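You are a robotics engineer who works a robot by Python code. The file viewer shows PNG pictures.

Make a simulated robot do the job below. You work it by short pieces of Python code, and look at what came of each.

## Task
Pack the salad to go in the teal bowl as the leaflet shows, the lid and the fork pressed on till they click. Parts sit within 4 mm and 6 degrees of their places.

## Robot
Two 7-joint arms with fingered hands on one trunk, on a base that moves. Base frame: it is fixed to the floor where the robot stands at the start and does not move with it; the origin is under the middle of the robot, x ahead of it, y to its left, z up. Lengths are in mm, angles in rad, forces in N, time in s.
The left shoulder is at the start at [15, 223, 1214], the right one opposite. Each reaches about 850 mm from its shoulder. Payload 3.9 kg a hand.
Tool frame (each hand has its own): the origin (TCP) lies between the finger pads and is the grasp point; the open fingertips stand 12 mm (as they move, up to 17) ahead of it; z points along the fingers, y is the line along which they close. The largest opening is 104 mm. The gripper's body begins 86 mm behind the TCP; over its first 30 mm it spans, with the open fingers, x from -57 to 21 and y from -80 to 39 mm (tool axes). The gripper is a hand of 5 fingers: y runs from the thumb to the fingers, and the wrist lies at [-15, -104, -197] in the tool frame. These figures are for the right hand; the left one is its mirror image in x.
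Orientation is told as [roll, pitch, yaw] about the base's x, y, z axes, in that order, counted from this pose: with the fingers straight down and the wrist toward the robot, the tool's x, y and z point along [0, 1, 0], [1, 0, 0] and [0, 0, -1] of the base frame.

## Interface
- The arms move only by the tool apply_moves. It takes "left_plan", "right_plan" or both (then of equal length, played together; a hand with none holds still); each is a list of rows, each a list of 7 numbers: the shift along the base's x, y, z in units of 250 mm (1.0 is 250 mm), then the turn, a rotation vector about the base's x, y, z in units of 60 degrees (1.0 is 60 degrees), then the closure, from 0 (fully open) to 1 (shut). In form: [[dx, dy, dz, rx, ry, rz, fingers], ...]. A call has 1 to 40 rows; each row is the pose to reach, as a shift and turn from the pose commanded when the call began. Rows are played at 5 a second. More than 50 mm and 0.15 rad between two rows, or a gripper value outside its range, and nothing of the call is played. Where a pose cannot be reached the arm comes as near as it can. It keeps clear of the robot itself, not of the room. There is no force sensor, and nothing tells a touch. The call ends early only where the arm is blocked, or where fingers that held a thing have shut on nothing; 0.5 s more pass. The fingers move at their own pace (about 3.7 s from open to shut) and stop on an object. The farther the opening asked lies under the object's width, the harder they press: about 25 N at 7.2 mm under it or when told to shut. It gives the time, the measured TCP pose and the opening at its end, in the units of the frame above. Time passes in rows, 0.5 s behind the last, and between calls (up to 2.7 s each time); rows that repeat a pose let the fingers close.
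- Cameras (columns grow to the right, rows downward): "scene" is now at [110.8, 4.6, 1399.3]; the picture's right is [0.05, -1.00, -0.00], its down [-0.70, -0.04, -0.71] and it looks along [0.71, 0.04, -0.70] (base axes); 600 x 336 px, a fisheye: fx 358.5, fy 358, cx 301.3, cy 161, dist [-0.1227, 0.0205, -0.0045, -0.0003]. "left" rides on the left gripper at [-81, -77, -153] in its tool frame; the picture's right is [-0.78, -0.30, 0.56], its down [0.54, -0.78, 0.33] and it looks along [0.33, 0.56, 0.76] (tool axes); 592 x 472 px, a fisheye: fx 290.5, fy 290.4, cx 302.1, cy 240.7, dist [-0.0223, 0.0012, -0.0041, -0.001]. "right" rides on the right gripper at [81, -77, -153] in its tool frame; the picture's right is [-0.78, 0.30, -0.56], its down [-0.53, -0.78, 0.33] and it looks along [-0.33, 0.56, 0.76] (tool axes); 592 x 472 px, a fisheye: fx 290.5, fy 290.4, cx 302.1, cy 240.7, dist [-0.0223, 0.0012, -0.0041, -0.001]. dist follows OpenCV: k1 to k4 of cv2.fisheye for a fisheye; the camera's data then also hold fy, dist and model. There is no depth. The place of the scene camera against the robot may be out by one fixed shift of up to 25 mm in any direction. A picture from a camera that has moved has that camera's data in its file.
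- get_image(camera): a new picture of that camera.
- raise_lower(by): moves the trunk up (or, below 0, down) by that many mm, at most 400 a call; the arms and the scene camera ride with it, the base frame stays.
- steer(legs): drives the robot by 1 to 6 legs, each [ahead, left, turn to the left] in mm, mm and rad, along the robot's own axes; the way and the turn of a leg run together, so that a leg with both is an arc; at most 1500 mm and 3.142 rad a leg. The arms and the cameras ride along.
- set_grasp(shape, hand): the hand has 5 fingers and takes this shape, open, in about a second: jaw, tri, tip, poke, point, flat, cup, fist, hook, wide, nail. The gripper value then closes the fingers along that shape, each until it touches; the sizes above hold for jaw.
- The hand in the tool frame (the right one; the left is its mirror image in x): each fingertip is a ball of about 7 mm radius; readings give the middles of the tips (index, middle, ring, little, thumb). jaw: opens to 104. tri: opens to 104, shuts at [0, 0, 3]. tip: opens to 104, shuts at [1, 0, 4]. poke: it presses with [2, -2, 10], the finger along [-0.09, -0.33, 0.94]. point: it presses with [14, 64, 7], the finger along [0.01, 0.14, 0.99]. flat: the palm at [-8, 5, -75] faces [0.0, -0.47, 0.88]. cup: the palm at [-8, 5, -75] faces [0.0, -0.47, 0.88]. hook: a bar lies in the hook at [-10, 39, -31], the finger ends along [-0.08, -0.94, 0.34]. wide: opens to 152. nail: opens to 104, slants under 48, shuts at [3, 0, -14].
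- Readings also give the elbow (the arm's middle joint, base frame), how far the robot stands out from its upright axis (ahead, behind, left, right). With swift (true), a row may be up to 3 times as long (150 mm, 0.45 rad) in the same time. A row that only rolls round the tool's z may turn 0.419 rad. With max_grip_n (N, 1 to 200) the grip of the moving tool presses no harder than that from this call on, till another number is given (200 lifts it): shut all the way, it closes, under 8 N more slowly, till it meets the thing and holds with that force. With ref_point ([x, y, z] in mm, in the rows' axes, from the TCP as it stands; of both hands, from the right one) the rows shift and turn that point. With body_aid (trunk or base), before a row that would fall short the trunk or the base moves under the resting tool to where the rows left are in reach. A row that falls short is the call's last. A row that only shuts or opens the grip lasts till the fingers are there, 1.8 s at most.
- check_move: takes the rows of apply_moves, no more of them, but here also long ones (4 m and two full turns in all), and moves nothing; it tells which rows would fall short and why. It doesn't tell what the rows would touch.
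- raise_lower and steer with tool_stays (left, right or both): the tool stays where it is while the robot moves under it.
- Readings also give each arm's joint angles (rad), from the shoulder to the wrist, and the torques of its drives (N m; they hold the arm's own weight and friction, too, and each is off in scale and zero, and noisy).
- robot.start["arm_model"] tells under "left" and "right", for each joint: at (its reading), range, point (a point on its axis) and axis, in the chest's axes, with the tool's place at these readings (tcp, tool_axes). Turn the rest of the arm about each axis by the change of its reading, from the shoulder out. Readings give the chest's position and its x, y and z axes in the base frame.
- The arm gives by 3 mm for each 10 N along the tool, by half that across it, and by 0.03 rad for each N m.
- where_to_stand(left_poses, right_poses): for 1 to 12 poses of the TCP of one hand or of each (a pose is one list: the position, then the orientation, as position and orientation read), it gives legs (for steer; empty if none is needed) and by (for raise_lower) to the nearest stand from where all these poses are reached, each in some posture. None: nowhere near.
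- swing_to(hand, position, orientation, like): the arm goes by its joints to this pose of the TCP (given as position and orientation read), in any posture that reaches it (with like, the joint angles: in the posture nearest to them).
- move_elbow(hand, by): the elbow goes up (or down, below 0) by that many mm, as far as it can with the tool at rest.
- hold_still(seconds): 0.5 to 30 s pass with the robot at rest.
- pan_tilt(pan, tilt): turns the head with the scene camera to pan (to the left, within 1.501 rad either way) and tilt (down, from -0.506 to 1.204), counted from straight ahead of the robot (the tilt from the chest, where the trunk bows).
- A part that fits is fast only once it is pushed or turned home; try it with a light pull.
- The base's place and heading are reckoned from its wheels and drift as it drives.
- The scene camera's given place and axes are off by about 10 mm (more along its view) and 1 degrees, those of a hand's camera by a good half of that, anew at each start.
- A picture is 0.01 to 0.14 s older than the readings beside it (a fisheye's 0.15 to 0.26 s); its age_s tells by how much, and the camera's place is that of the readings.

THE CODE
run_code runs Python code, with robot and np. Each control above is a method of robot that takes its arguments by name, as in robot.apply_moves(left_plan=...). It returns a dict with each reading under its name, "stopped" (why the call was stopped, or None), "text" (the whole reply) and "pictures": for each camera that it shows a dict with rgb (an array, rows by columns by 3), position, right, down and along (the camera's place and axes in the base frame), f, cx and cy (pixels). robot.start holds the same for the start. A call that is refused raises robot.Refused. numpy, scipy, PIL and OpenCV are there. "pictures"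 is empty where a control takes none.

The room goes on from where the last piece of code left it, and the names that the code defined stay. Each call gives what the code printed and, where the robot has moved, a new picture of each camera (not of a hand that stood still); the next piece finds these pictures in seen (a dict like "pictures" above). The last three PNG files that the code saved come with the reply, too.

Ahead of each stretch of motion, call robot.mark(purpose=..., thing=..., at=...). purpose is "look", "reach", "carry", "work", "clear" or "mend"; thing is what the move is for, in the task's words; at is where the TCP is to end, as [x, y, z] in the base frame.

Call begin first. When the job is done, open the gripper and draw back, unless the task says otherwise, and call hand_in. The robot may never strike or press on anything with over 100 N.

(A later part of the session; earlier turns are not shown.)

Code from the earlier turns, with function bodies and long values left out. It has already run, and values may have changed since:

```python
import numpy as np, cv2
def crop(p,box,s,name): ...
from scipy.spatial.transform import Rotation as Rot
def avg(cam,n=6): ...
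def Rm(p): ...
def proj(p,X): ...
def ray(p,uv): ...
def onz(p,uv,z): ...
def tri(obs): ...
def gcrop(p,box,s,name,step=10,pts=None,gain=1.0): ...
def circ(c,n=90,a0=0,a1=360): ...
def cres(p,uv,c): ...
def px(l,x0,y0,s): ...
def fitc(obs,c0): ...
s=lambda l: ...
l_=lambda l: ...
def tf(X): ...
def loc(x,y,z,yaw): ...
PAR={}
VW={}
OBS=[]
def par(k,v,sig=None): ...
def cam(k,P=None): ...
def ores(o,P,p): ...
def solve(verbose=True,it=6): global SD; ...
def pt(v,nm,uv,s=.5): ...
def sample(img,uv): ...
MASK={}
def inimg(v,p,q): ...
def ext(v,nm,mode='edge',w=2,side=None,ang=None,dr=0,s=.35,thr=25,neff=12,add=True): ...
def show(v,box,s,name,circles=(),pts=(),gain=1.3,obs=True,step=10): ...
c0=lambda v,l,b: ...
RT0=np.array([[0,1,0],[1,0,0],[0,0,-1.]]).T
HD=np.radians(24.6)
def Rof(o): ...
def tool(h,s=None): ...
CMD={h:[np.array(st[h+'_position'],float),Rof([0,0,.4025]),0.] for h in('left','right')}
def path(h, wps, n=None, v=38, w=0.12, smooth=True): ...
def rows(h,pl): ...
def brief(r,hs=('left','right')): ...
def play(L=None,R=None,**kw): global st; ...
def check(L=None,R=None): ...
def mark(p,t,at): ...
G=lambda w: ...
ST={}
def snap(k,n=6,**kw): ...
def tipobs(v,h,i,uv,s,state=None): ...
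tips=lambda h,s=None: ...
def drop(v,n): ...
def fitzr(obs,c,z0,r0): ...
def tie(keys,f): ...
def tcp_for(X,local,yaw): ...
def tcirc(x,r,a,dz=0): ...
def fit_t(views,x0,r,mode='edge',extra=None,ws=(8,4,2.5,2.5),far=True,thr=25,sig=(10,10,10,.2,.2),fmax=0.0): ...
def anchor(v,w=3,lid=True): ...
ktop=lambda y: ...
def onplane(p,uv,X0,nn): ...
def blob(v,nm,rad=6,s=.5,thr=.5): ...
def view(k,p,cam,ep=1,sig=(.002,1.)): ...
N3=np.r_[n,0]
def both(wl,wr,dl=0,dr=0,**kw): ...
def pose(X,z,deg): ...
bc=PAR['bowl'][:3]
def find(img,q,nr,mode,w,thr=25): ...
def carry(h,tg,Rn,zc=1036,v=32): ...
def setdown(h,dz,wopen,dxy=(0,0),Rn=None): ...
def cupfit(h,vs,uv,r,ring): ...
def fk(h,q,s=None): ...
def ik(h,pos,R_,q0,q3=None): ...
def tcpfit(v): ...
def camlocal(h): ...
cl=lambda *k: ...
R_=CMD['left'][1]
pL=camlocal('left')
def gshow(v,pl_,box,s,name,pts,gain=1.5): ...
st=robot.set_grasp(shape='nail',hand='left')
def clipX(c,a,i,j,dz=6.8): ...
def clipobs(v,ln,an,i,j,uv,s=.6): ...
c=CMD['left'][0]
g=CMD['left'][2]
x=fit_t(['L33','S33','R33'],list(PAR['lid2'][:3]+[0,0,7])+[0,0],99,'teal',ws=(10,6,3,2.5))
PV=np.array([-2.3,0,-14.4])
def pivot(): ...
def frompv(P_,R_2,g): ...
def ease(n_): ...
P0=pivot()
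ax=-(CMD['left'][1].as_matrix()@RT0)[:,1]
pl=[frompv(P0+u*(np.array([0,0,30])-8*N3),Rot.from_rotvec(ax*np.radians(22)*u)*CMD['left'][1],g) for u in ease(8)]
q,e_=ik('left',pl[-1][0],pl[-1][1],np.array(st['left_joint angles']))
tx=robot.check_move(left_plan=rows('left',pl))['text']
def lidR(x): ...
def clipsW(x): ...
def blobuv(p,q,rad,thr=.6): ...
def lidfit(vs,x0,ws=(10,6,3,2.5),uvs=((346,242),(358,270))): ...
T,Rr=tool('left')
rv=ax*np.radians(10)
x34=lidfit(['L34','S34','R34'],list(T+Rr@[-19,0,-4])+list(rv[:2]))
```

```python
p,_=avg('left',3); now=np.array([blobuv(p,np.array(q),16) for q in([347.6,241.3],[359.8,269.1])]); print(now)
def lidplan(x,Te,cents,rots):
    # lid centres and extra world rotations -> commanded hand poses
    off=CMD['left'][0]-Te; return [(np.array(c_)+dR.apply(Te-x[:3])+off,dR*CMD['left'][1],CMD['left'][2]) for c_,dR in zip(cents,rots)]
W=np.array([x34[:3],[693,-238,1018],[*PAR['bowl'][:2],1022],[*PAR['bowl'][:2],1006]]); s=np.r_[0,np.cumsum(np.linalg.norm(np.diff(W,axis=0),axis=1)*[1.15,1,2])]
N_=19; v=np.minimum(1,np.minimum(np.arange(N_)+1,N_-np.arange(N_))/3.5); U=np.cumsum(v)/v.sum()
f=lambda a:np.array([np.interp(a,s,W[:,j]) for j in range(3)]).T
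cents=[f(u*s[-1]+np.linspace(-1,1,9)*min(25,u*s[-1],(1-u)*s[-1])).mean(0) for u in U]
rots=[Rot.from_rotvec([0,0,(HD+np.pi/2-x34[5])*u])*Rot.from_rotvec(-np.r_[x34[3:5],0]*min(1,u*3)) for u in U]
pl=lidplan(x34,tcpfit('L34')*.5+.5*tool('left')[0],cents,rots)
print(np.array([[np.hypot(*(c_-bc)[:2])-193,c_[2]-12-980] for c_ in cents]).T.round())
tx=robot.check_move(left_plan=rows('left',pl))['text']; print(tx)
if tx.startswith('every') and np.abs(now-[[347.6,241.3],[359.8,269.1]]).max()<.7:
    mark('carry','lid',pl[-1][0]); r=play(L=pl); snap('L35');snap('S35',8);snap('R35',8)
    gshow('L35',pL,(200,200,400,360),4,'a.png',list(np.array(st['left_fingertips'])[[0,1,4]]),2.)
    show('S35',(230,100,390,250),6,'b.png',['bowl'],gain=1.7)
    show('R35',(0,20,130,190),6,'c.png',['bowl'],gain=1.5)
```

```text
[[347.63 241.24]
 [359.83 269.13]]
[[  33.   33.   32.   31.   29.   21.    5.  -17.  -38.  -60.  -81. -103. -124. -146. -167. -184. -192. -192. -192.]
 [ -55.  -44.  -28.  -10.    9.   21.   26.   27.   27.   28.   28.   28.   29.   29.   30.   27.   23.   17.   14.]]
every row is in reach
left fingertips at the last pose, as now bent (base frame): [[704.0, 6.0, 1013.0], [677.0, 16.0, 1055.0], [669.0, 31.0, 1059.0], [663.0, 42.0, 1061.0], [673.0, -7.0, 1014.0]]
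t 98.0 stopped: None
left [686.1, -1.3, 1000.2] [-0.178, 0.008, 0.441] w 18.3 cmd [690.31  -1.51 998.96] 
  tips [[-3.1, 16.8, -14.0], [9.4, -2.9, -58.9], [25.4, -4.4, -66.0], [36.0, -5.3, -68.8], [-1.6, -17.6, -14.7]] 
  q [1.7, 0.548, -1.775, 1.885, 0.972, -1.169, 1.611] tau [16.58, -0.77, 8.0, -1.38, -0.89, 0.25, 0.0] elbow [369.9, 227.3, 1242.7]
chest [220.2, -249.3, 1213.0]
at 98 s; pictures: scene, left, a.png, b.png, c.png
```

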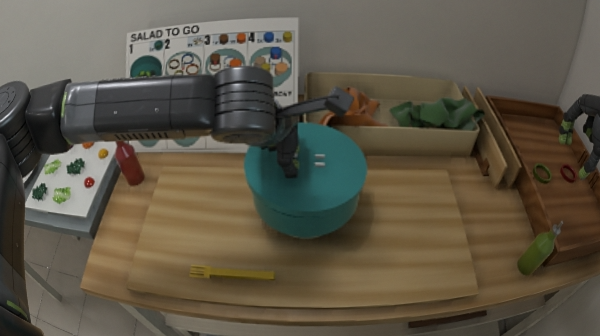

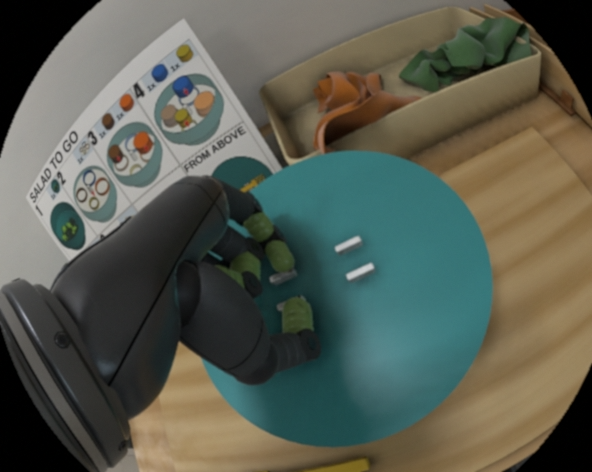

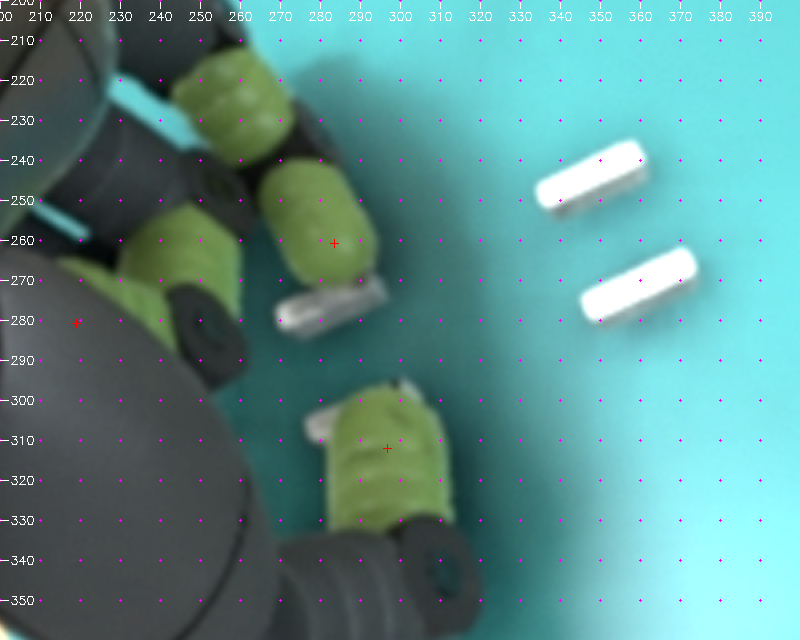

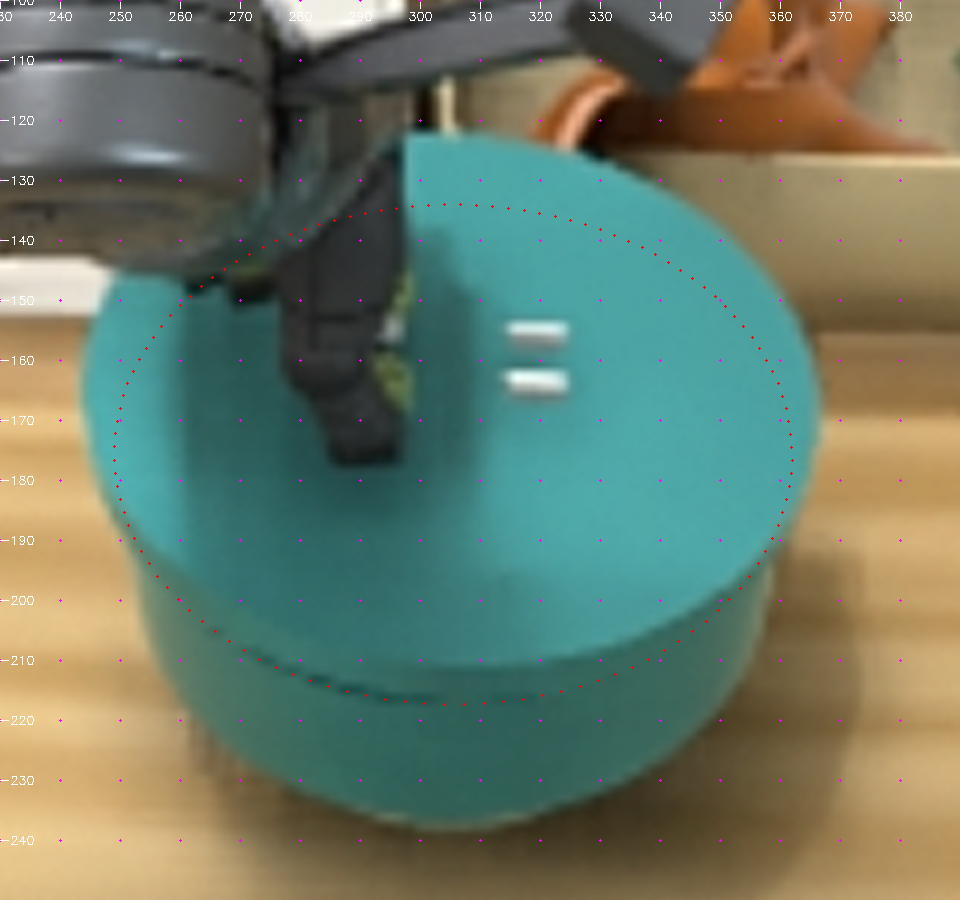

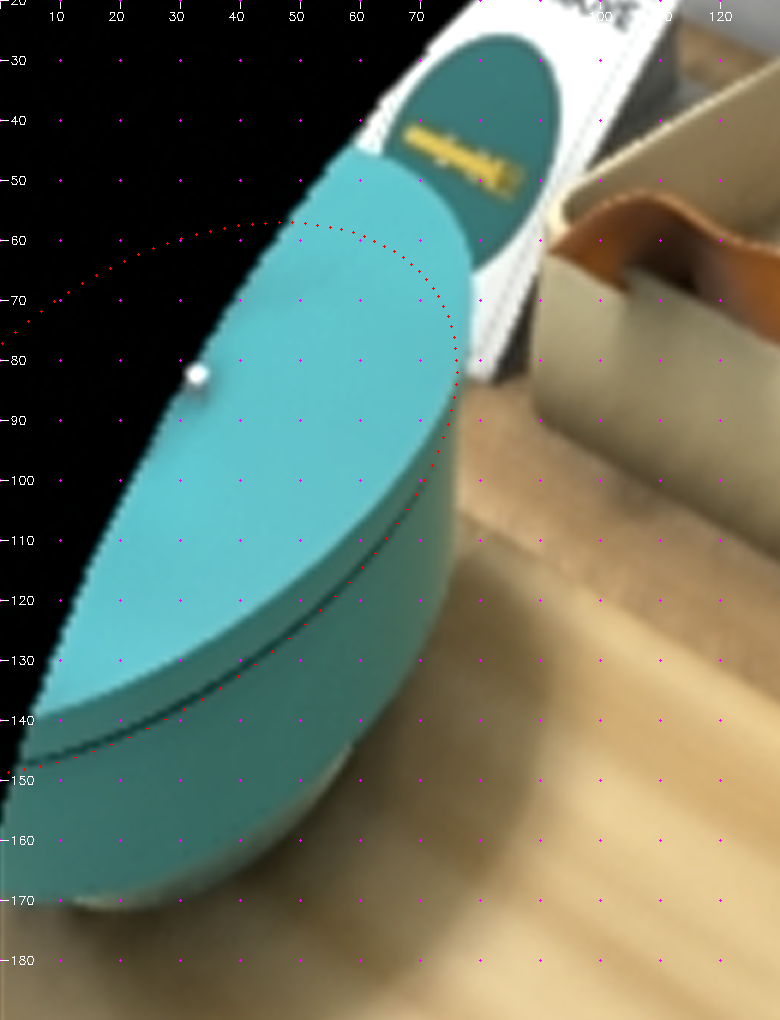

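```python
def fixobs(v,X,uv,s):
    X=np.array(X,float);uv=np.array(uv,float); OBS.append(dict(v=v,t='f',n=[],uv=uv,s=s,f=lambda P,p:((proj(p,X)-uv)/s).ravel()))
def track(ref,v,uvs,z=875,s=.3):
    g=lambda k:cv2.cvtColor(VW[k]['p']['rgb'],cv2.COLOR_RGB2GRAY).astype(np.float32)
    def hp(a): a=np.log(a+8); return np.clip(128+250*(cv2.GaussianBlur(a,(0,0),.8)-cv2.GaussianBlur(a,(0,0),4)),0,255).astype(np.uint8)
    uvs=np.array(uvs,np.float32); q,ok,er=cv2.calcOpticalFlowPyrLK(hp(g(ref)),hp(g(v)),uvs[:,:2].copy(),None,winSize=(19,19),maxLevel=1)
    X=np.array([onz(cam(ref),u[:2],u[2] if len(u)>2 else z)[0] for u in uvs]); print(v,(q-uvs[:,:2]).round(1).tolist())
    d=q-uvs[:,:2]; ok=np.linalg.norm(d-np.median(d,0),axis=1)<1.5; fixobs(v,X[ok],q[ok],s)
SP=[(205,272,880),(272,275,882),(476,295,872),(130,290,872),(470,153,870),(133,183,875),(527,273,875),(542,173,875),(568,173,875),(89,183,740)]
RP=[(196,178,872),(112,347,872),(255,183,870),(158,20,950),(298,103,950),(247,237,900),(245,366,980),(383,438,866)]
par('bowlLow',[*PAR['bowl'][:2],927,94]); tie(['bowl','bowlLow'],lambda P:(P['bowl']-P['bowlLow'])[[0,1,3]]/[.05,.05,.3])
MASK['R18']=[[(70,80),(70,125),(110,125),(130,20),(50,20),(50,68)]]; ext('R18','bowl','teal',side='far'); ext('R18','blu',neff=4)
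track('S21','S35',SP); track('R18','R35',RP); solve(False,it=2)
for w in(3,2):
    for v in('S1','S2','S20','S21','R1','R18','S35','R35'):
        ext(v,'bowlLow','teal',side='near',w=w)
    solve(['bowl','bowlLow','vS35','vR35','vR18'] if w<3 else False,it=3)
MASK['L35']=MASK['L29']+[[(205,185),(205,150),(280,150),(280,200)]]; MASK['S35']=[[(230,100),(230,148),(299,150),(299,100)]]; MASK['R35']=[[(62,20),(62,50),(82,66),(100,66),(100,20)]]
T,Rr=tool('left')
x35=lidfit(['L35'],list(T+Rr@[-18.5,0,-3.6])+[0,0])
def lidbundle(nm,x,vs):
    par(nm,x[:5],[20,20,20,.2,.2]); a=np.linspace(0,2*np.pi,150,endpoint=False)
    for w in(3,2):
        OBS[:]=[o for o in OBS if o['n']!=[nm]]; x=PAR[nm]
        for v in vs:
            p=cam(v); X=tcirc(x,99,a); q=proj(p,X); tt=proj(p,tcirc(x,99,a+.01))-q; nr=np.c_[tt[:,1],-tt[:,0]]; nr/=np.linalg.norm(nr,axis=1)[:,None]
            nr*=np.sign(np.sum(nr*(proj(p,tcirc(x,100,a))-q),1))[:,None]; vd=p['position']-X; fc=np.sum((X-x[:3])/99*vd,1)/np.linalg.norm(vd,axis=1)
            for sel,mode,thr in((fc<0,'teal',25),(fc>.25,'fall',12)):
                ok=inimg(v,p,q)&sel
                if ok.sum()<3: continue
                uv,gd,_=find(p['rgb'],q[ok],nr[ok],mode,w,thr)
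                if gd.sum()>2: OBS.append(dict(v=v,t='f',n=[nm],uv=uv[gd],s=.35,w=min(1,12/gd.sum()),f=lambda P,p,aa=a[ok][gd],uv=uv[gd],nr=nr[ok][gd]:np.sum((proj(p,tcirc(P[nm],99,aa))-uv)*nr,1)/.35))
        solve([nm]+['v'+v for v in vs] if w<3 else False,it=3)
    x=PAR[nm]; print('offset',x[:3]-PAR['bowl'][:3],'tilt',np.degrees(x[3:]),[(o['v'],round(float(np.median(o['r']))*.35,2),round(float(np.median(np.abs(o['r'])))*.35,2)) for o in OBS if o['n']==[nm]]); return x
x=lidbundle('lid35',x35,['L35','S35','R35']); x35=np.r_[x,x35[5]]
aa=np.linspace(0,6.28,30)
show('S35',(230,100,390,250),6,'b.png',['bowl','bowlLow'],list(tcirc(x,99,aa)),gain=1.7,step=0)
show('R35',(0,20,130,190),6,'c.png',['bowl','bowlLow'],list(tcirc(x,99,aa)),gain=1.5,step=0)
```

```text
S35 [[-0.0, 0.30000001192092896], [-0.6000000238418579, 0.6000000238418579], [0.10000000149011612, -0.30000001192092896], [-0.30000001192092896, 0.20000000298023224], [0.10000000149011612, -0.0], [-3.0999999046325684, 0.8999999761581421], [0.20000000298023224, -0.20000000298023224], [0.10000000149011612, -0.20000000298023224], [0.10000000149011612, -0.20000000298023224], [4.699999809265137, -10.5]]
R35 [[0.800000011920929, 0.10000000149011612], [0.8999999761581421, 0.30000001192092896], [0.4000000059604645, 0.30000001192092896], [0.4000000059604645, 0.10000000149011612], [0.800000011920929, -0.20000000298023224], [0.800000011920929, 0.20000000298023224], [1.100000023841858, 0.20000000298023224], [0.30000001192092896, -0.10000000149011612]]
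bowl [695.32 -16.16 979.7   93.97] +- [0.29 0.27 0.5  0.1 ]
bowlLow [695.33 -16.16 924.95  93.61] +- [0.29 0.27 0.62 0.2 ]
vS35 [ 0.33 -0.22  0.36  0.15  0.    0.36] +- [1.27 1.14 1.1  0.71 0.73 0.71]
vR35 [-1.28  0.32 -0.96 -0.19 -0.02 -0.74] +- [1.22 1.25 1.1  0.59 0.54 0.53]
vR18 [ 0.3   1.99 -0.86  0.66  0.28  0.84] +- [1.44 1.53 1.47 0.71 0.73 0.68]
fit [ 693.4   -16.15 1005.17] tilt deg [3.06 1.2 ] med px 0.09184354770474354 [109]
clips uv [[347.8, 243.2], [359.8, 270.9]] dist 22.975567407634603 angle 114.74357030590876 114.13130098131751
normal in tool [-0.23 -0.01 -0.97] pivot angle 13.481312559999594 pivot over lid 8.631992055927423 centre local [-17.16   0.22  -1.96]
lid35 [ 693.23  -16.62 1005.92    0.05    0.02] +- [0.36 0.39 0.59 0.   0.  ]
vL35 [-0.22  0.46 -0.06  0.15 -0.23 -0.84] +- [1.82 1.86 1.98 0.51 0.51 0.63]
vS35 [ 0.25 -0.12  0.16 -0.06 -0.04  0.37] +- [1.24 1.14 1.09 0.7  0.71 0.67]
vR35 [-1.15  0.36 -0.81 -0.2   0.07 -0.6 ] +- [1.2  1.23 1.1  0.57 0.53 0.52]
offset [-2.1  -0.49 26.27] tilt [2.76 1.34] [('L35', -0.0, 0.12), ('S35', 0.03, 0.12), ('S35', 0.0, 0.14), ('R35', 0.24, 0.24), ('R35', -0.02, 0.11)]
at 98 s; pictures: b.png, c.png
```

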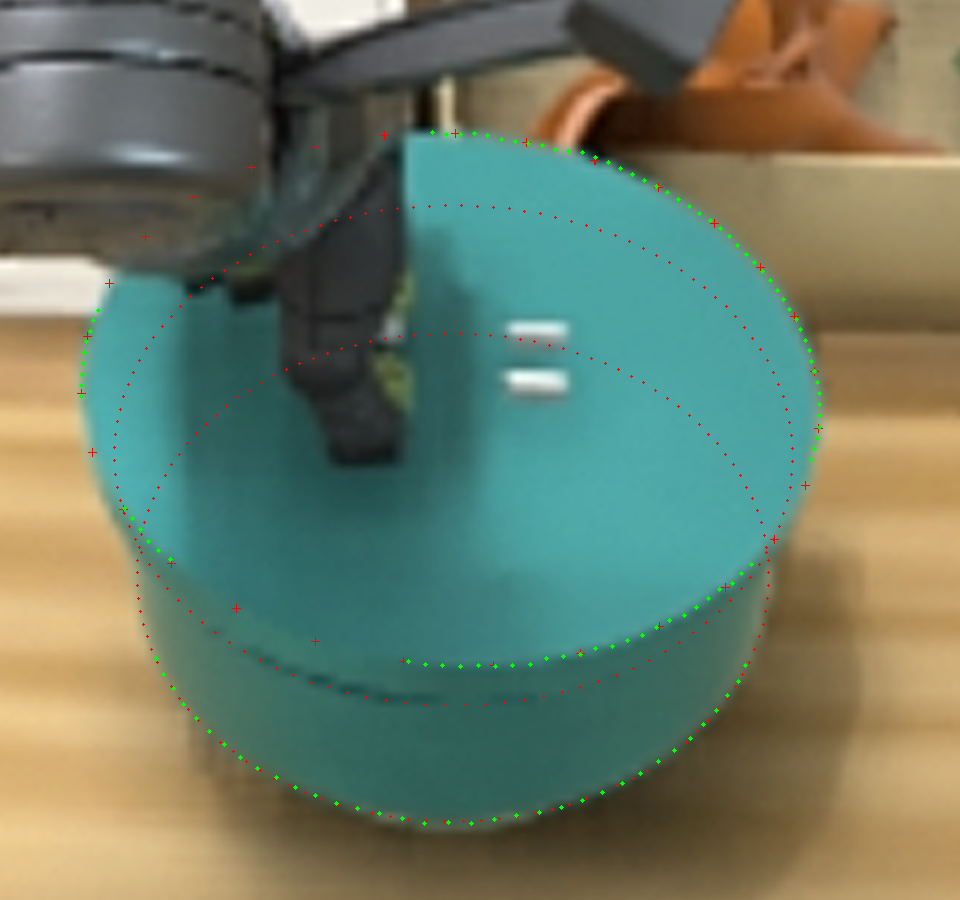

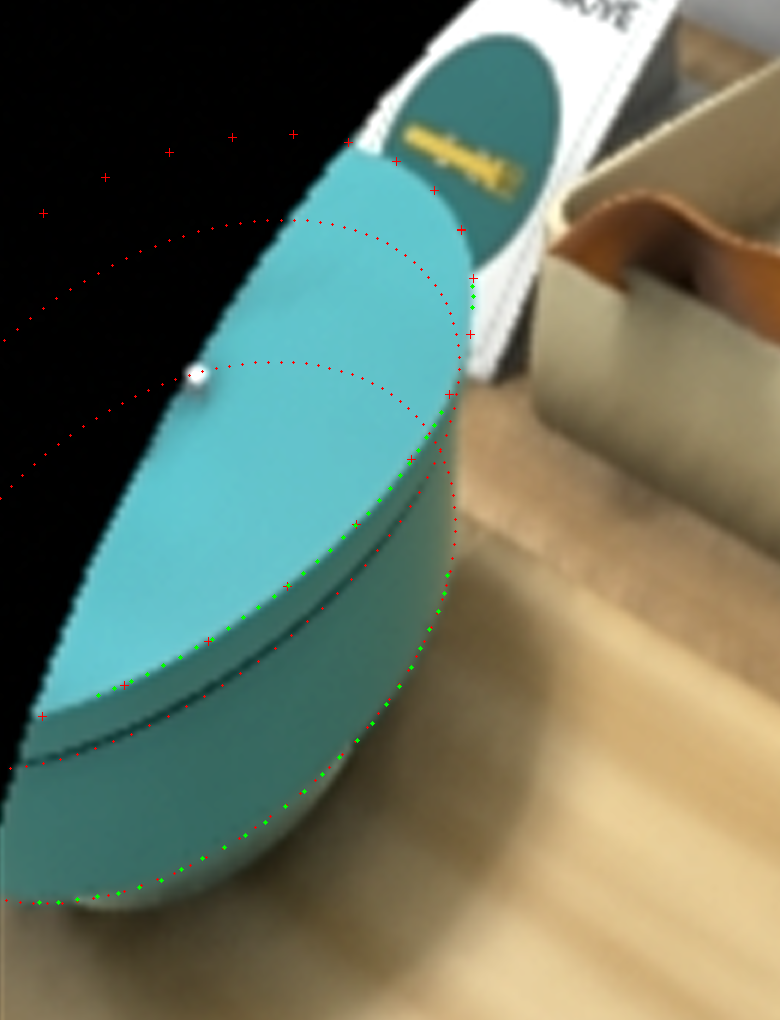

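```python
Te=tcpfit('L35'); print(Te,CMD['left'][0]-Te); bc=PAR['bowl'][:3].copy()
dR=Rot.from_rotvec(-np.r_[x35[3:5],0]*1.25)
zs=[1004,1000,996,992,988.5,986]
pl=lidplan(x35,Te,[[bc[0],bc[1],z] for z in zs],[dR]*len(zs))
mark('carry','lid',pl[-1][0]); r=play(L=pl)
def lidlook(i,x0,uvs=None):
    snap(f'L{i}');snap(f'S{i}',8);snap(f'R{i}',8)
    for k in 'LSR': MASK.setdefault(f'{k}{i}',MASK[k+'35'])
    track('S21',f'S{i}',SP); track('R18',f'R{i}',RP); solve(False,it=2)
    for k in 'SR': ext(f'{k}{i}','bowlLow','teal',side='near',w=2.5)
    x=fit_t([f'L{i}',f'S{i}'],x0,99,'teal',ws=(8,5,3))
    x=lidbundle(f'lid{i}',x,[f'{k}{i}' for k in 'LSR']); print('bowl res',[round(float(np.median(np.abs(o['r'])))*.35,2) for o in OBS if o['n']=='bowlLow' and o['v'][1:]==str(i)])
    show(f'S{i}',(230,100,390,250),5,'b.png',['bowlLow'],list(tcirc(x,99,aa)),gain=1.7,step=0,obs=False)
    show(f'R{i}',(0,20,130,190),5,'c.png',['bowlLow'],list(tcirc(x,99,aa)),gain=1.5,step=0,obs=False); return x
_track=track
import io,contextlib
def track(*a,**k):
    with contextlib.redirect_stdout(io.StringIO()): _track(*a,**k)
x36=lidlook(36,[bc[0],bc[1],986,0,0]); Te=tcpfit('L36'); print(Te,CMD['left'][0]-Te)
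```

```text
[685.64  -0.94 999.53] [ 4.67 -0.57 -0.57]
t 99.7 stopped: None
left [689.3, -0.0, 978.3] [-0.248, 0.007, 0.44] w 17.9 cmd [692.61  -1.44 977.89] 
  tips [[-3.0, 16.9, -12.9], [9.4, -2.9, -58.9], [25.4, -4.4, -66.0], [36.0, -5.3, -68.8], [-1.6, -17.6, -14.7]] 
  q [1.649, 0.578, -1.789, 1.88, 0.911, -1.079, 1.648] tau [16.77, 0.18, 7.73, -1.28, -0.76, 0.39, 0.03] elbow [365.3, 232.9, 1224.2]
chest [220.3, -248.5, 1212.4]
fit [695.1  -15.81 984.51] tilt deg [ 0.74 -0.49] med px 0.1456966523027412 [109, 59]
lid36 [695.8  -15.76 984.86   0.    -0.  ] +- [0.32 0.37 0.54 0.   0.  ]
vL36 [ 0.18  0.47 -0.11  0.16 -0.73 -0.1 ] +- [1.8  1.85 1.98 0.5  0.49 0.6 ]
vS36 [-0.11 -0.41  0.07 -0.11  0.01 -0.34] +- [1.22 1.09 0.99 0.68 0.71 0.62]
vR36 [-0.56  0.34 -1.23 -0.31  0.28 -0.68] +- [1.13 1.18 1.01 0.54 0.52 0.49]
offset [0.48 0.3  5.08] tilt [ 0.22 -0.28] [('L36', -0.0, 0.11), ('S36', 0.03, 0.11), ('S36', -0.01, 0.1), ('R36', 0.09, 0.12), ('R36', -0.02, 0.1)]
bowl res [0.09, 0.11]
[689.64  -0.38 978.28] [ 2.97 -1.06 -0.39]
at 100 s; pictures: scene, left, b.png, c.png
```

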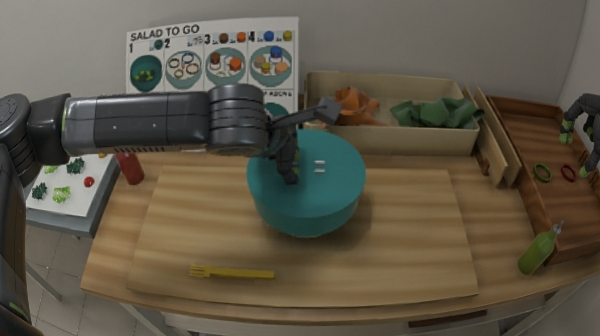

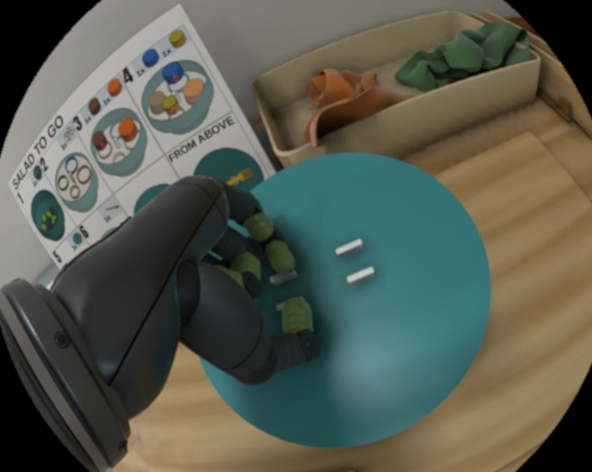

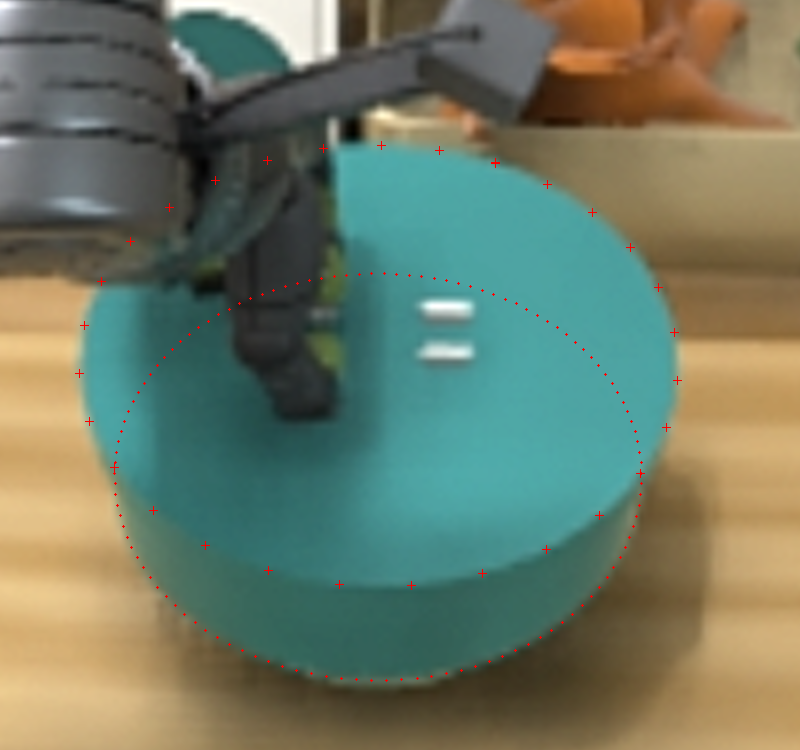

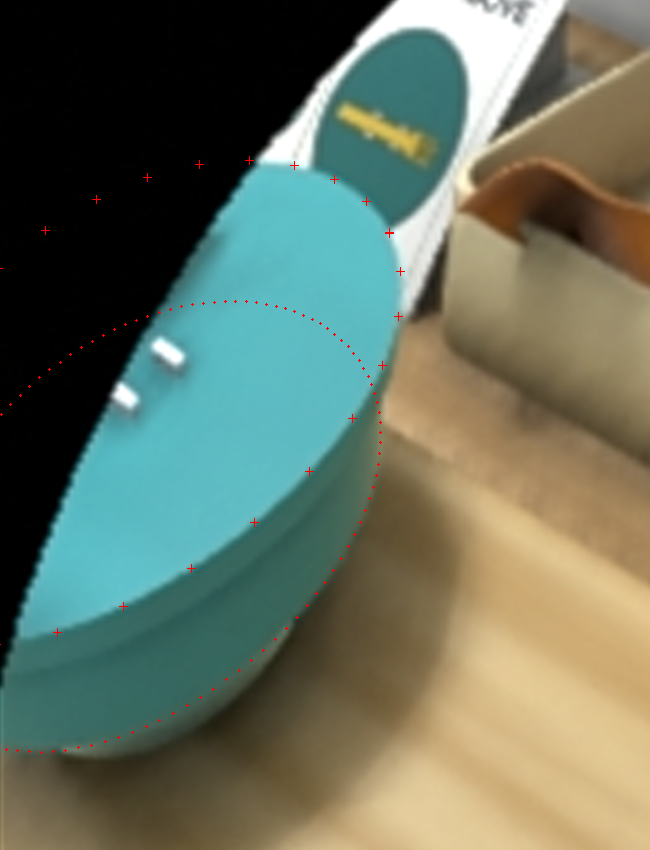

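```python
def force(s1,s0,h='left',pt_=None):
    q=np.array(s1[h+'_joint angles']); pv=PV if pt_ is None else pt_
    f=lambda q:(lambda a:a[0]+a[1]@pv)(fk(h,q,s1)); J=np.array([(f(q+1e-4*np.eye(7)[i])-f(q))/1e-4 for i in range(7)])/1000
    d=np.array(s1[h+'_joint torques'])-s0[h+'_joint torques']; w=1/np.array([.5,.5,.4,.4,.08,.08,.06])
    Fz=-(J[:,2]*w)@(d*w)/((J[:,2]*w)@(J[:,2]*w)); return round(Fz,1),np.linalg.lstsq(J*w[:,None],-d*w,rcond=None)[0]
free=ST['L35']; print(force(st,free))
c36=CMD['left'][0].copy(); R_=CMD['left'][1]
mark('work','lid',Te-[0,0,3])
r=play(L=[(c36+[-.3,-.2,-dz],R_,g) for dz in(2,4,6,8,10)]); print(force(st,free))
x37=lidlook(37,x36); Te=tcpfit('L37'); print(Te,CMD['left'][0]-Te)
gshow('L37',pL,(200,200,400,360),4,'a.png',list(np.array(st['left_fingertips'])[[0,1,4]]),2.)
```

```text
(np.float64(0.2), array([ 0.42,  0.44, -0.1 ]))
t 100.9 stopped: None
left [689.5, -0.3, 976.6] [-0.251, 0.0, 0.439] w 19.6 cmd [692.31  -1.64 967.89] 
  tips [[-2.9, 17.5, -14.2], [9.4, -2.9, -58.9], [25.4, -4.4, -66.0], [36.0, -5.3, -68.8], [-1.6, -17.6, -14.7]] 
  q [1.639, 0.576, -1.787, 1.874, 0.895, -1.072, 1.651] tau [10.86, -1.39, 3.18, -2.06, 0.08, -0.16, -0.26] elbow [369.3, 230.1, 1221.3]
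chest [216.9, -251.3, 1212.5]
(np.float64(11.0), array([-2.07,  0.86, 12.95]))
fit [696.24 -15.9  984.78] tilt deg [ 0.01 -0.18] med px 0.15493982754630445 [109, 56]
lid37 [695.61 -15.81 984.35  -0.    -0.  ] +- [0.32 0.37 0.53 0.   0.  ]
vL37 [-0.82  0.37  0.05  0.1   0.54  0.08] +- [1.8  1.85 1.97 0.49 0.48 0.6 ]
vS37 [ 0.52 -0.47 -0.47  0.07  0.05  0.25] +- [1.21 1.06 0.94 0.67 0.7  0.6 ]
vR37 [-0.92  1.03 -0.53 -0.68 -1.54  0.17] +- [1.09 1.17 0.96 0.53 0.51 0.47]
offset [0.26 0.14 4.75] tilt [-0.29 -0.11] [('L37', -0.01, 0.13), ('S37', 0.08, 0.1), ('S37', 0.01, 0.13), ('R37', 0.11, 0.14), ('R37', -0.02, 0.07)]
bowl res [0.08, 0.06]
[689.63  -0.67 976.15] [ 2.68 -0.98 -8.26]
at 101 s; pictures: scene, b.png, c.png, a.png
```

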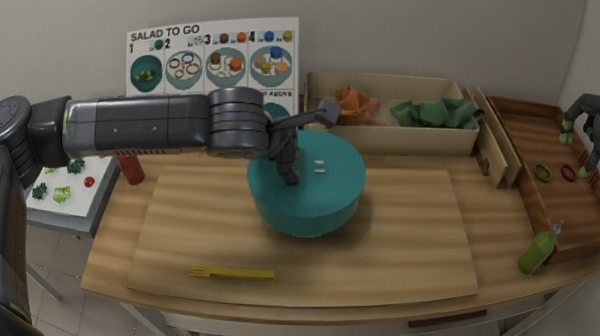

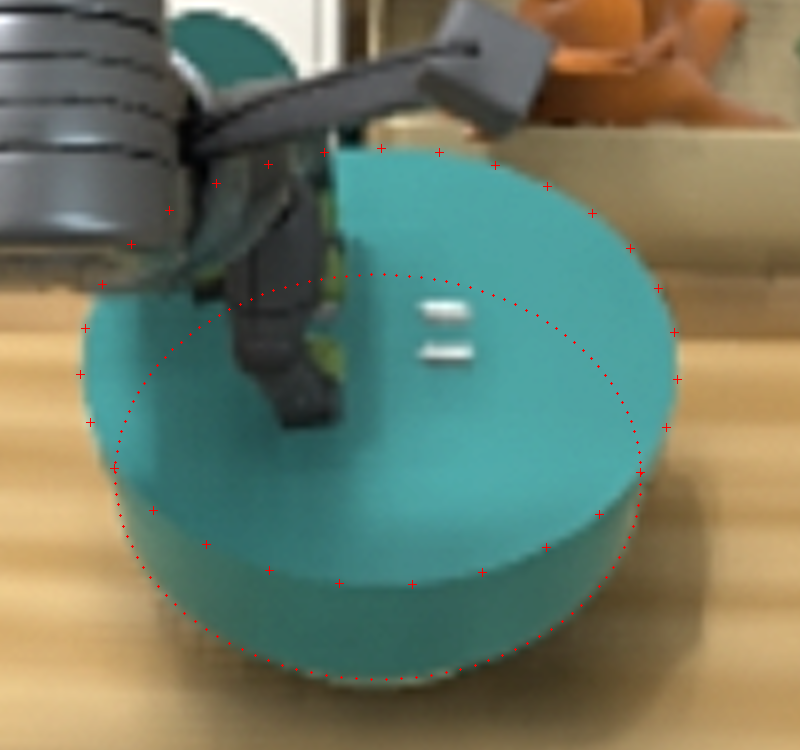

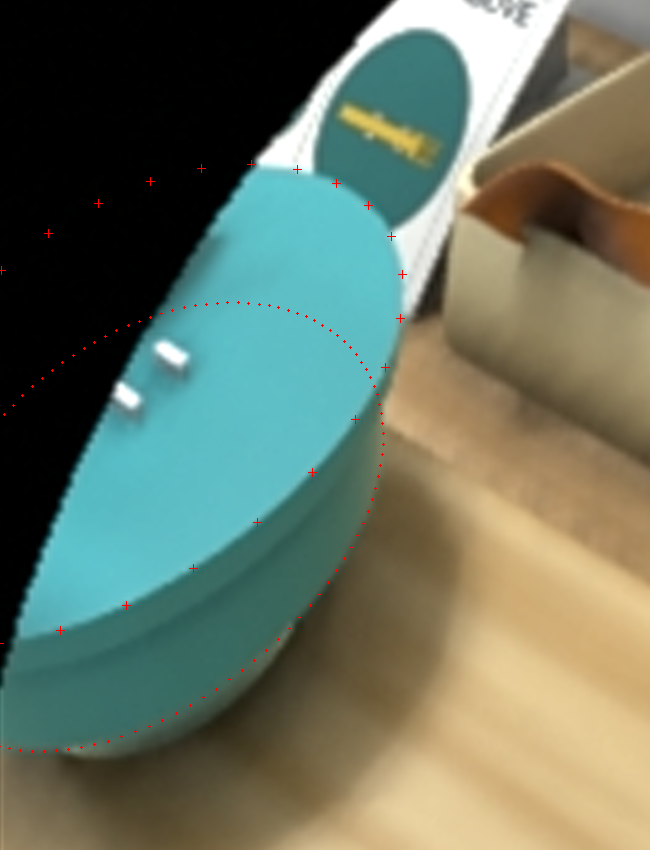

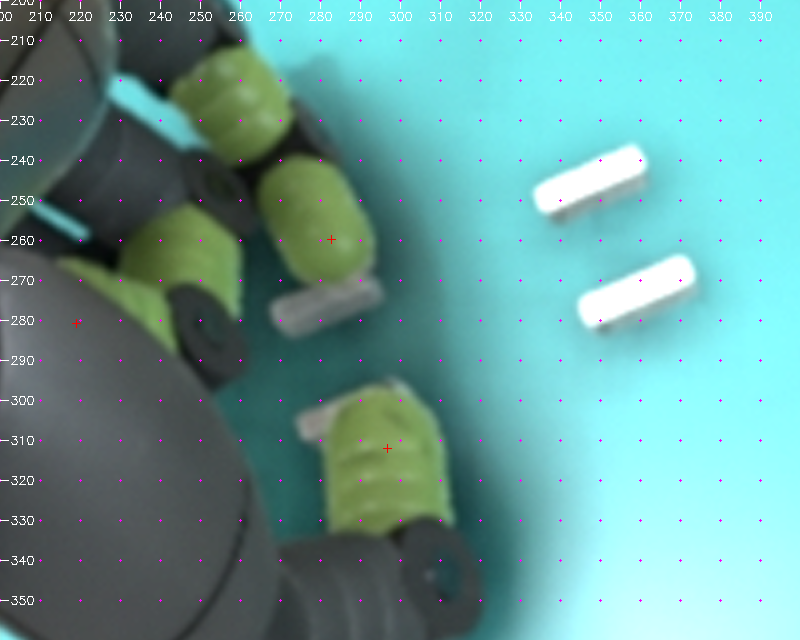

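```python
r=play(L=[(c36+[-.3,-.2,-dz],R_,g) for dz in(13,16.5,20,22,22)]); print(force(st,free))
x38=lidlook(38,x37); Te=tcpfit('L38'); print(Te,CMD['left'][0]-Te)
gshow('L38',pL,(200,200,400,360),4,'a.png',list(np.array(st['left_fingertips'])[[0,1,4]]),2.)
```

```text
t 102.0 stopped: None
left [689.1, -0.8, 973.9] [-0.254, -0.006, 0.436] w 22.0 cmd [692.31  -1.64 955.89] 
  tips [[-2.8, 17.2, -14.6], [9.4, -2.9, -58.9], [25.4, -4.4, -66.0], [36.0, -5.3, -68.8], [-1.2, -17.4, -16.1]] 
  q [1.625, 0.576, -1.785, 1.869, 0.885, -1.065, 1.649] tau [2.95, -1.54, -3.4, -1.99, 1.18, -0.66, -0.29] elbow [366.0, 233.0, 1217.5]
chest [215.5, -250.6, 1212.3]
(np.float64(24.6), array([-5.82,  2.27, 30.18]))
fit [696.41 -15.81 982.5 ] tilt deg [ 0.01 -0.28] med px 0.08474303434517097 [108, 56]
lid38 [695.68 -15.48 982.72  -0.01  -0.  ] +- [0.34 0.37 0.53 0.   0.  ]
vL38 [-0.84  0.26  0.04 -0.23  0.41 -0.41] +- [1.8  1.85 1.97 0.49 0.48 0.61]
vS38 [ 0.49  0.01 -0.4  -0.32  0.33  0.5 ] +- [1.21 1.05 0.9  0.67 0.71 0.6 ]
vR38 [-1.13  0.71 -1.09  0.88 -0.38 -0.51] +- [1.07 1.26 0.95 0.66 0.53 0.48]
offset [0.24 0.42 3.11] tilt [-0.33 -0.12] [('L38', -0.03, 0.12), ('S38', 0.03, 0.1), ('S38', 0.04, 0.11), ('R38', 0.11, 0.14), ('R38', 0.0, 0.05)]
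bowl res [0.13, 0.12]
[689.49  -0.91 973.28] [  2.82  -0.74 -17.39]
at 102 s; pictures: scene, b.png, c.png, a.png
```

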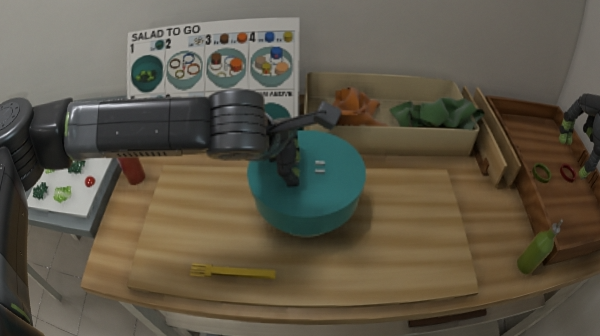

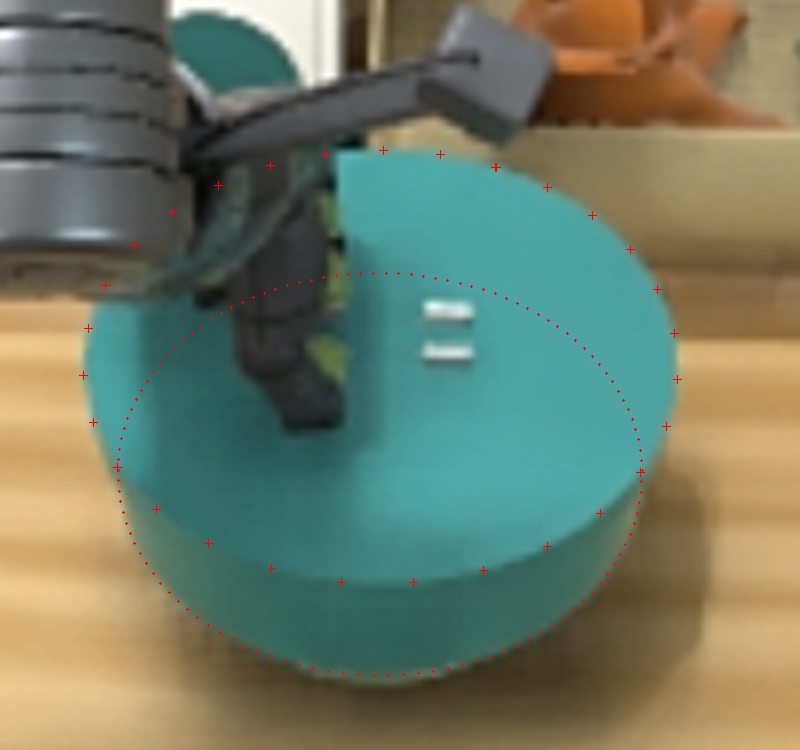

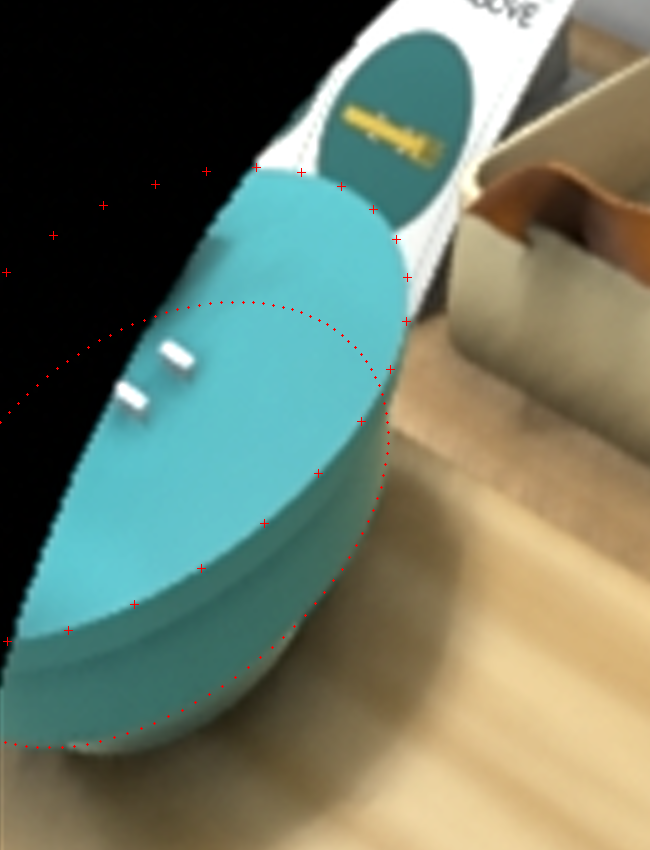

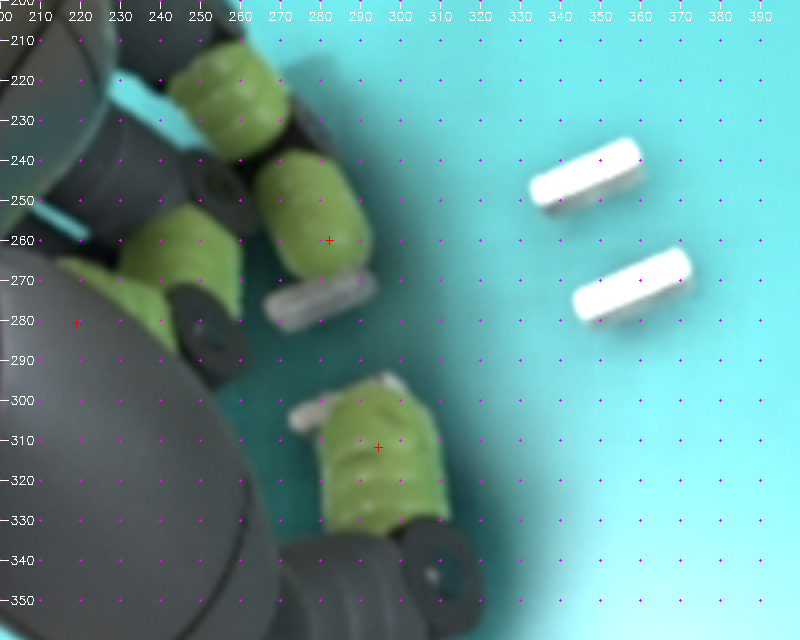

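```python
r=play(L=[(c36+[-.3,-.2,-dz],R_,g) for dz in(16,8,3,0.5,-1)]); print(force(st,free))
x39=lidlook(39,x38); Te=tcpfit('L39'); print(Te,CMD['left'][0]-Te)
gshow('L39',pL,(200,200,400,360),4,'a.png',list(np.array(st['left_fingertips'])[[0,1,4]]),2.)
print([(o['v'],round(float(np.median(o['r']))*.35,2)) for o in OBS if o['n']=='bowlLow'])
```

```text
t 103.5 stopped: None
left [691.4, -0.2, 977.9] [-0.248, 0.007, 0.439] w 18.0 cmd [692.31  -1.64 978.89] 
  tips [[-3.5, 15.9, -13.4], [9.4, -2.9, -58.9], [25.4, -4.4, -66.0], [36.0, -5.3, -68.8], [-2.6, -17.5, -14.6]] 
  q [1.642, 0.574, -1.789, 1.873, 0.908, -1.075, 1.648] tau [18.75, -0.38, 8.8, -1.75, -0.92, 0.68, 0.02] elbow [369.0, 233.4, 1223.9]
chest [221.1, -249.6, 1214.5]
(np.float64(-2.9), array([ 0.27,  0.96, -2.89]))
fit [697.43 -15.23 983.42] tilt deg [0.19 0.01] med px 0.14494127526909031 [109, 58]
lid39 [696.34 -15.18 982.84  -0.     0.  ] +- [0.32 0.36 0.53 0.   0.  ]
vL39 [-1.14  0.53  0.03  0.26  0.97 -0.01] +- [1.8  1.85 1.98 0.49 0.48 0.61]
vS39 [-0.19 -0.2  -1.01 -0.69  0.27 -0.37] +- [1.2  1.03 0.87 0.66 0.7  0.58]
vR39 [-0.27  1.56 -1.3  -0.76 -0.56  0.23] +- [1.04 1.14 0.89 0.51 0.5  0.44]
offset [0.7  0.55 3.32] tilt [-0.1   0.08] [('L39', -0.02, 0.11), ('S39', 0.06, 0.1), ('S39', -0.04, 0.13), ('R39', 0.04, 0.09), ('R39', -0.01, 0.07)]
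bowl res [0.19, 0.17]
[690.55  -0.29 977.16] [ 1.76 -1.35  1.73]
[('S1', -0.01), ('S2', -0.06), ('S20', -0.0), ('S21', -0.04), ('R1', 0.04), ('R18', 0.02), ('S35', 0.03), ('R35', -0.05), ('S36', -0.06), ('R36', -0.01), ('S37', -0.1), ('R37', 0.0), ('S38', 0.02), ('R38', -0.03), ('S39', 0.19), ('R39', -0.01)]
at 104 s; pictures: scene, right, left, b.png, c.png, a.png
```

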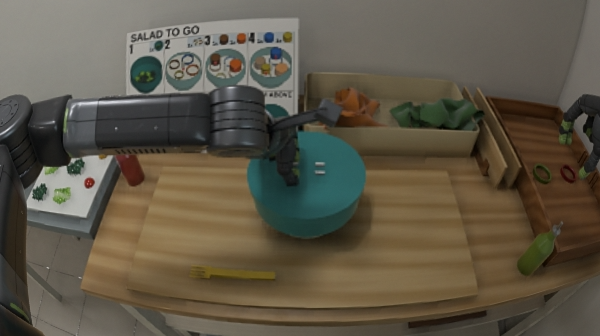

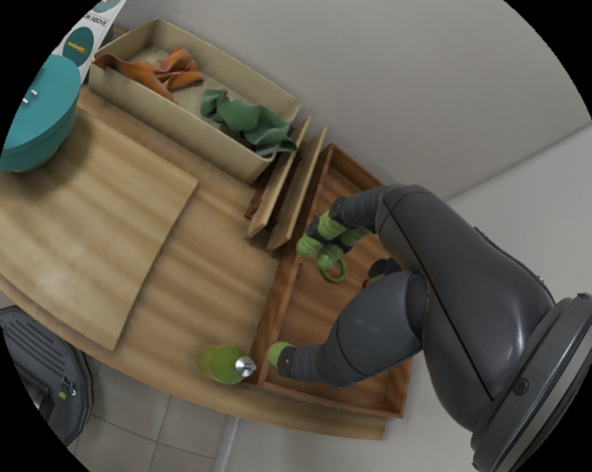

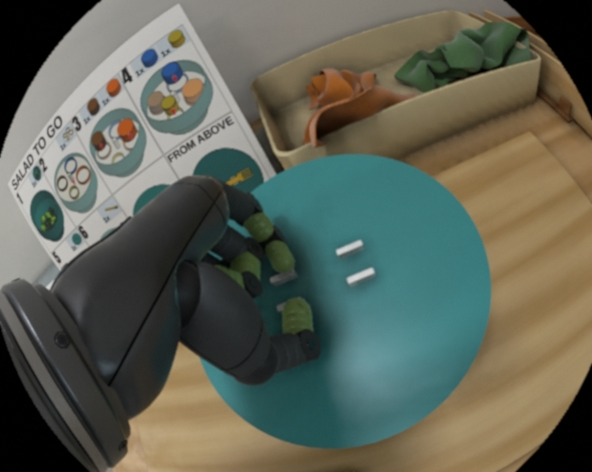

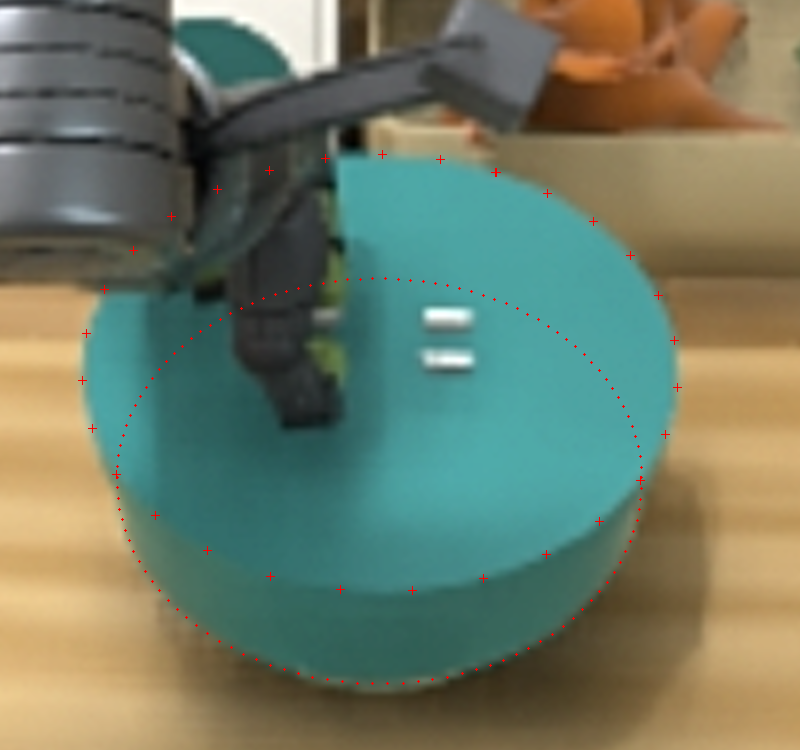

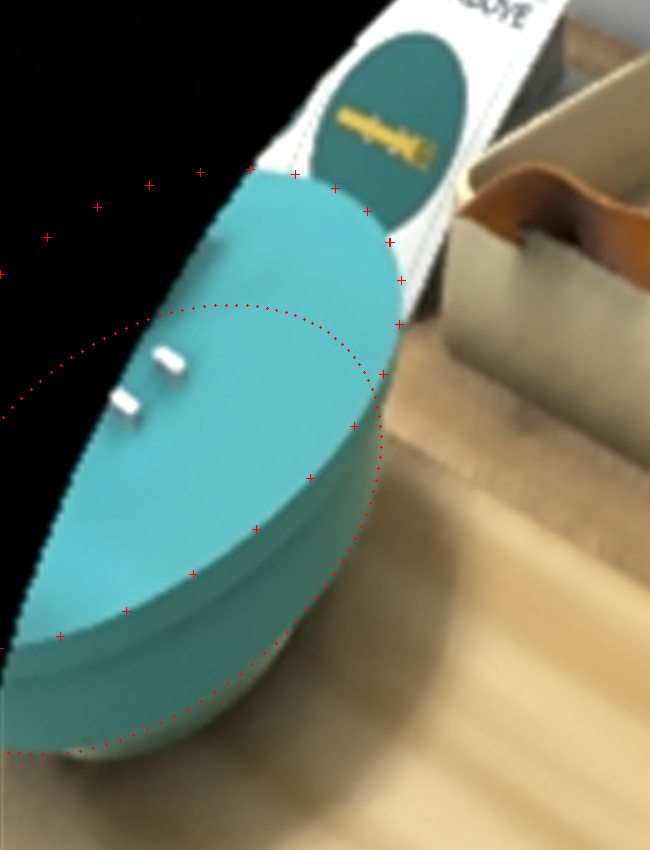

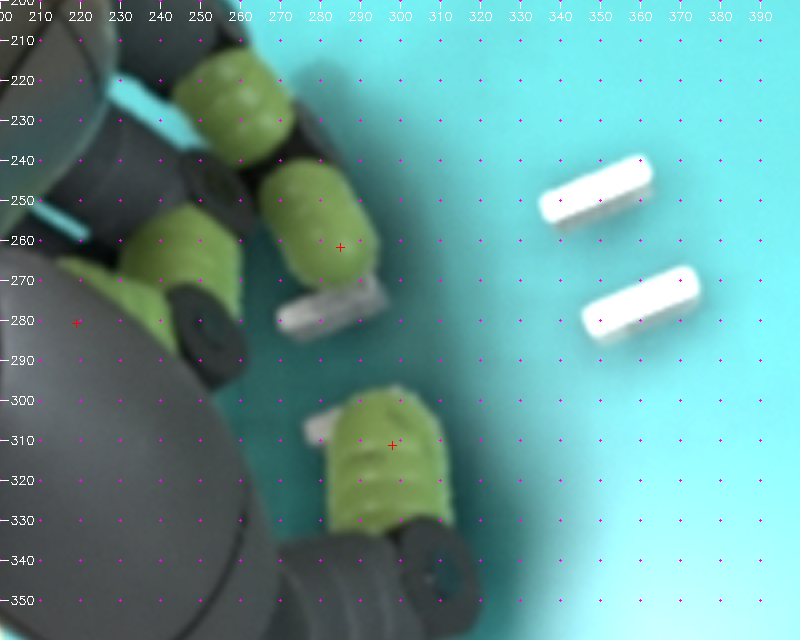

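```python
show('R11',(112,5,212,102),11,'a.png',gain=1.5,obs=False)
show('L3',(242,15,340,102),11,'b.png',gain=1.5,obs=False)
show('L4',(380,240,592,460),5.5,'c.png',[],['fend','fneck'],gain=1.3,obs=False)
```

```text
at 104 s; pictures: a.png, b.png, c.png
```

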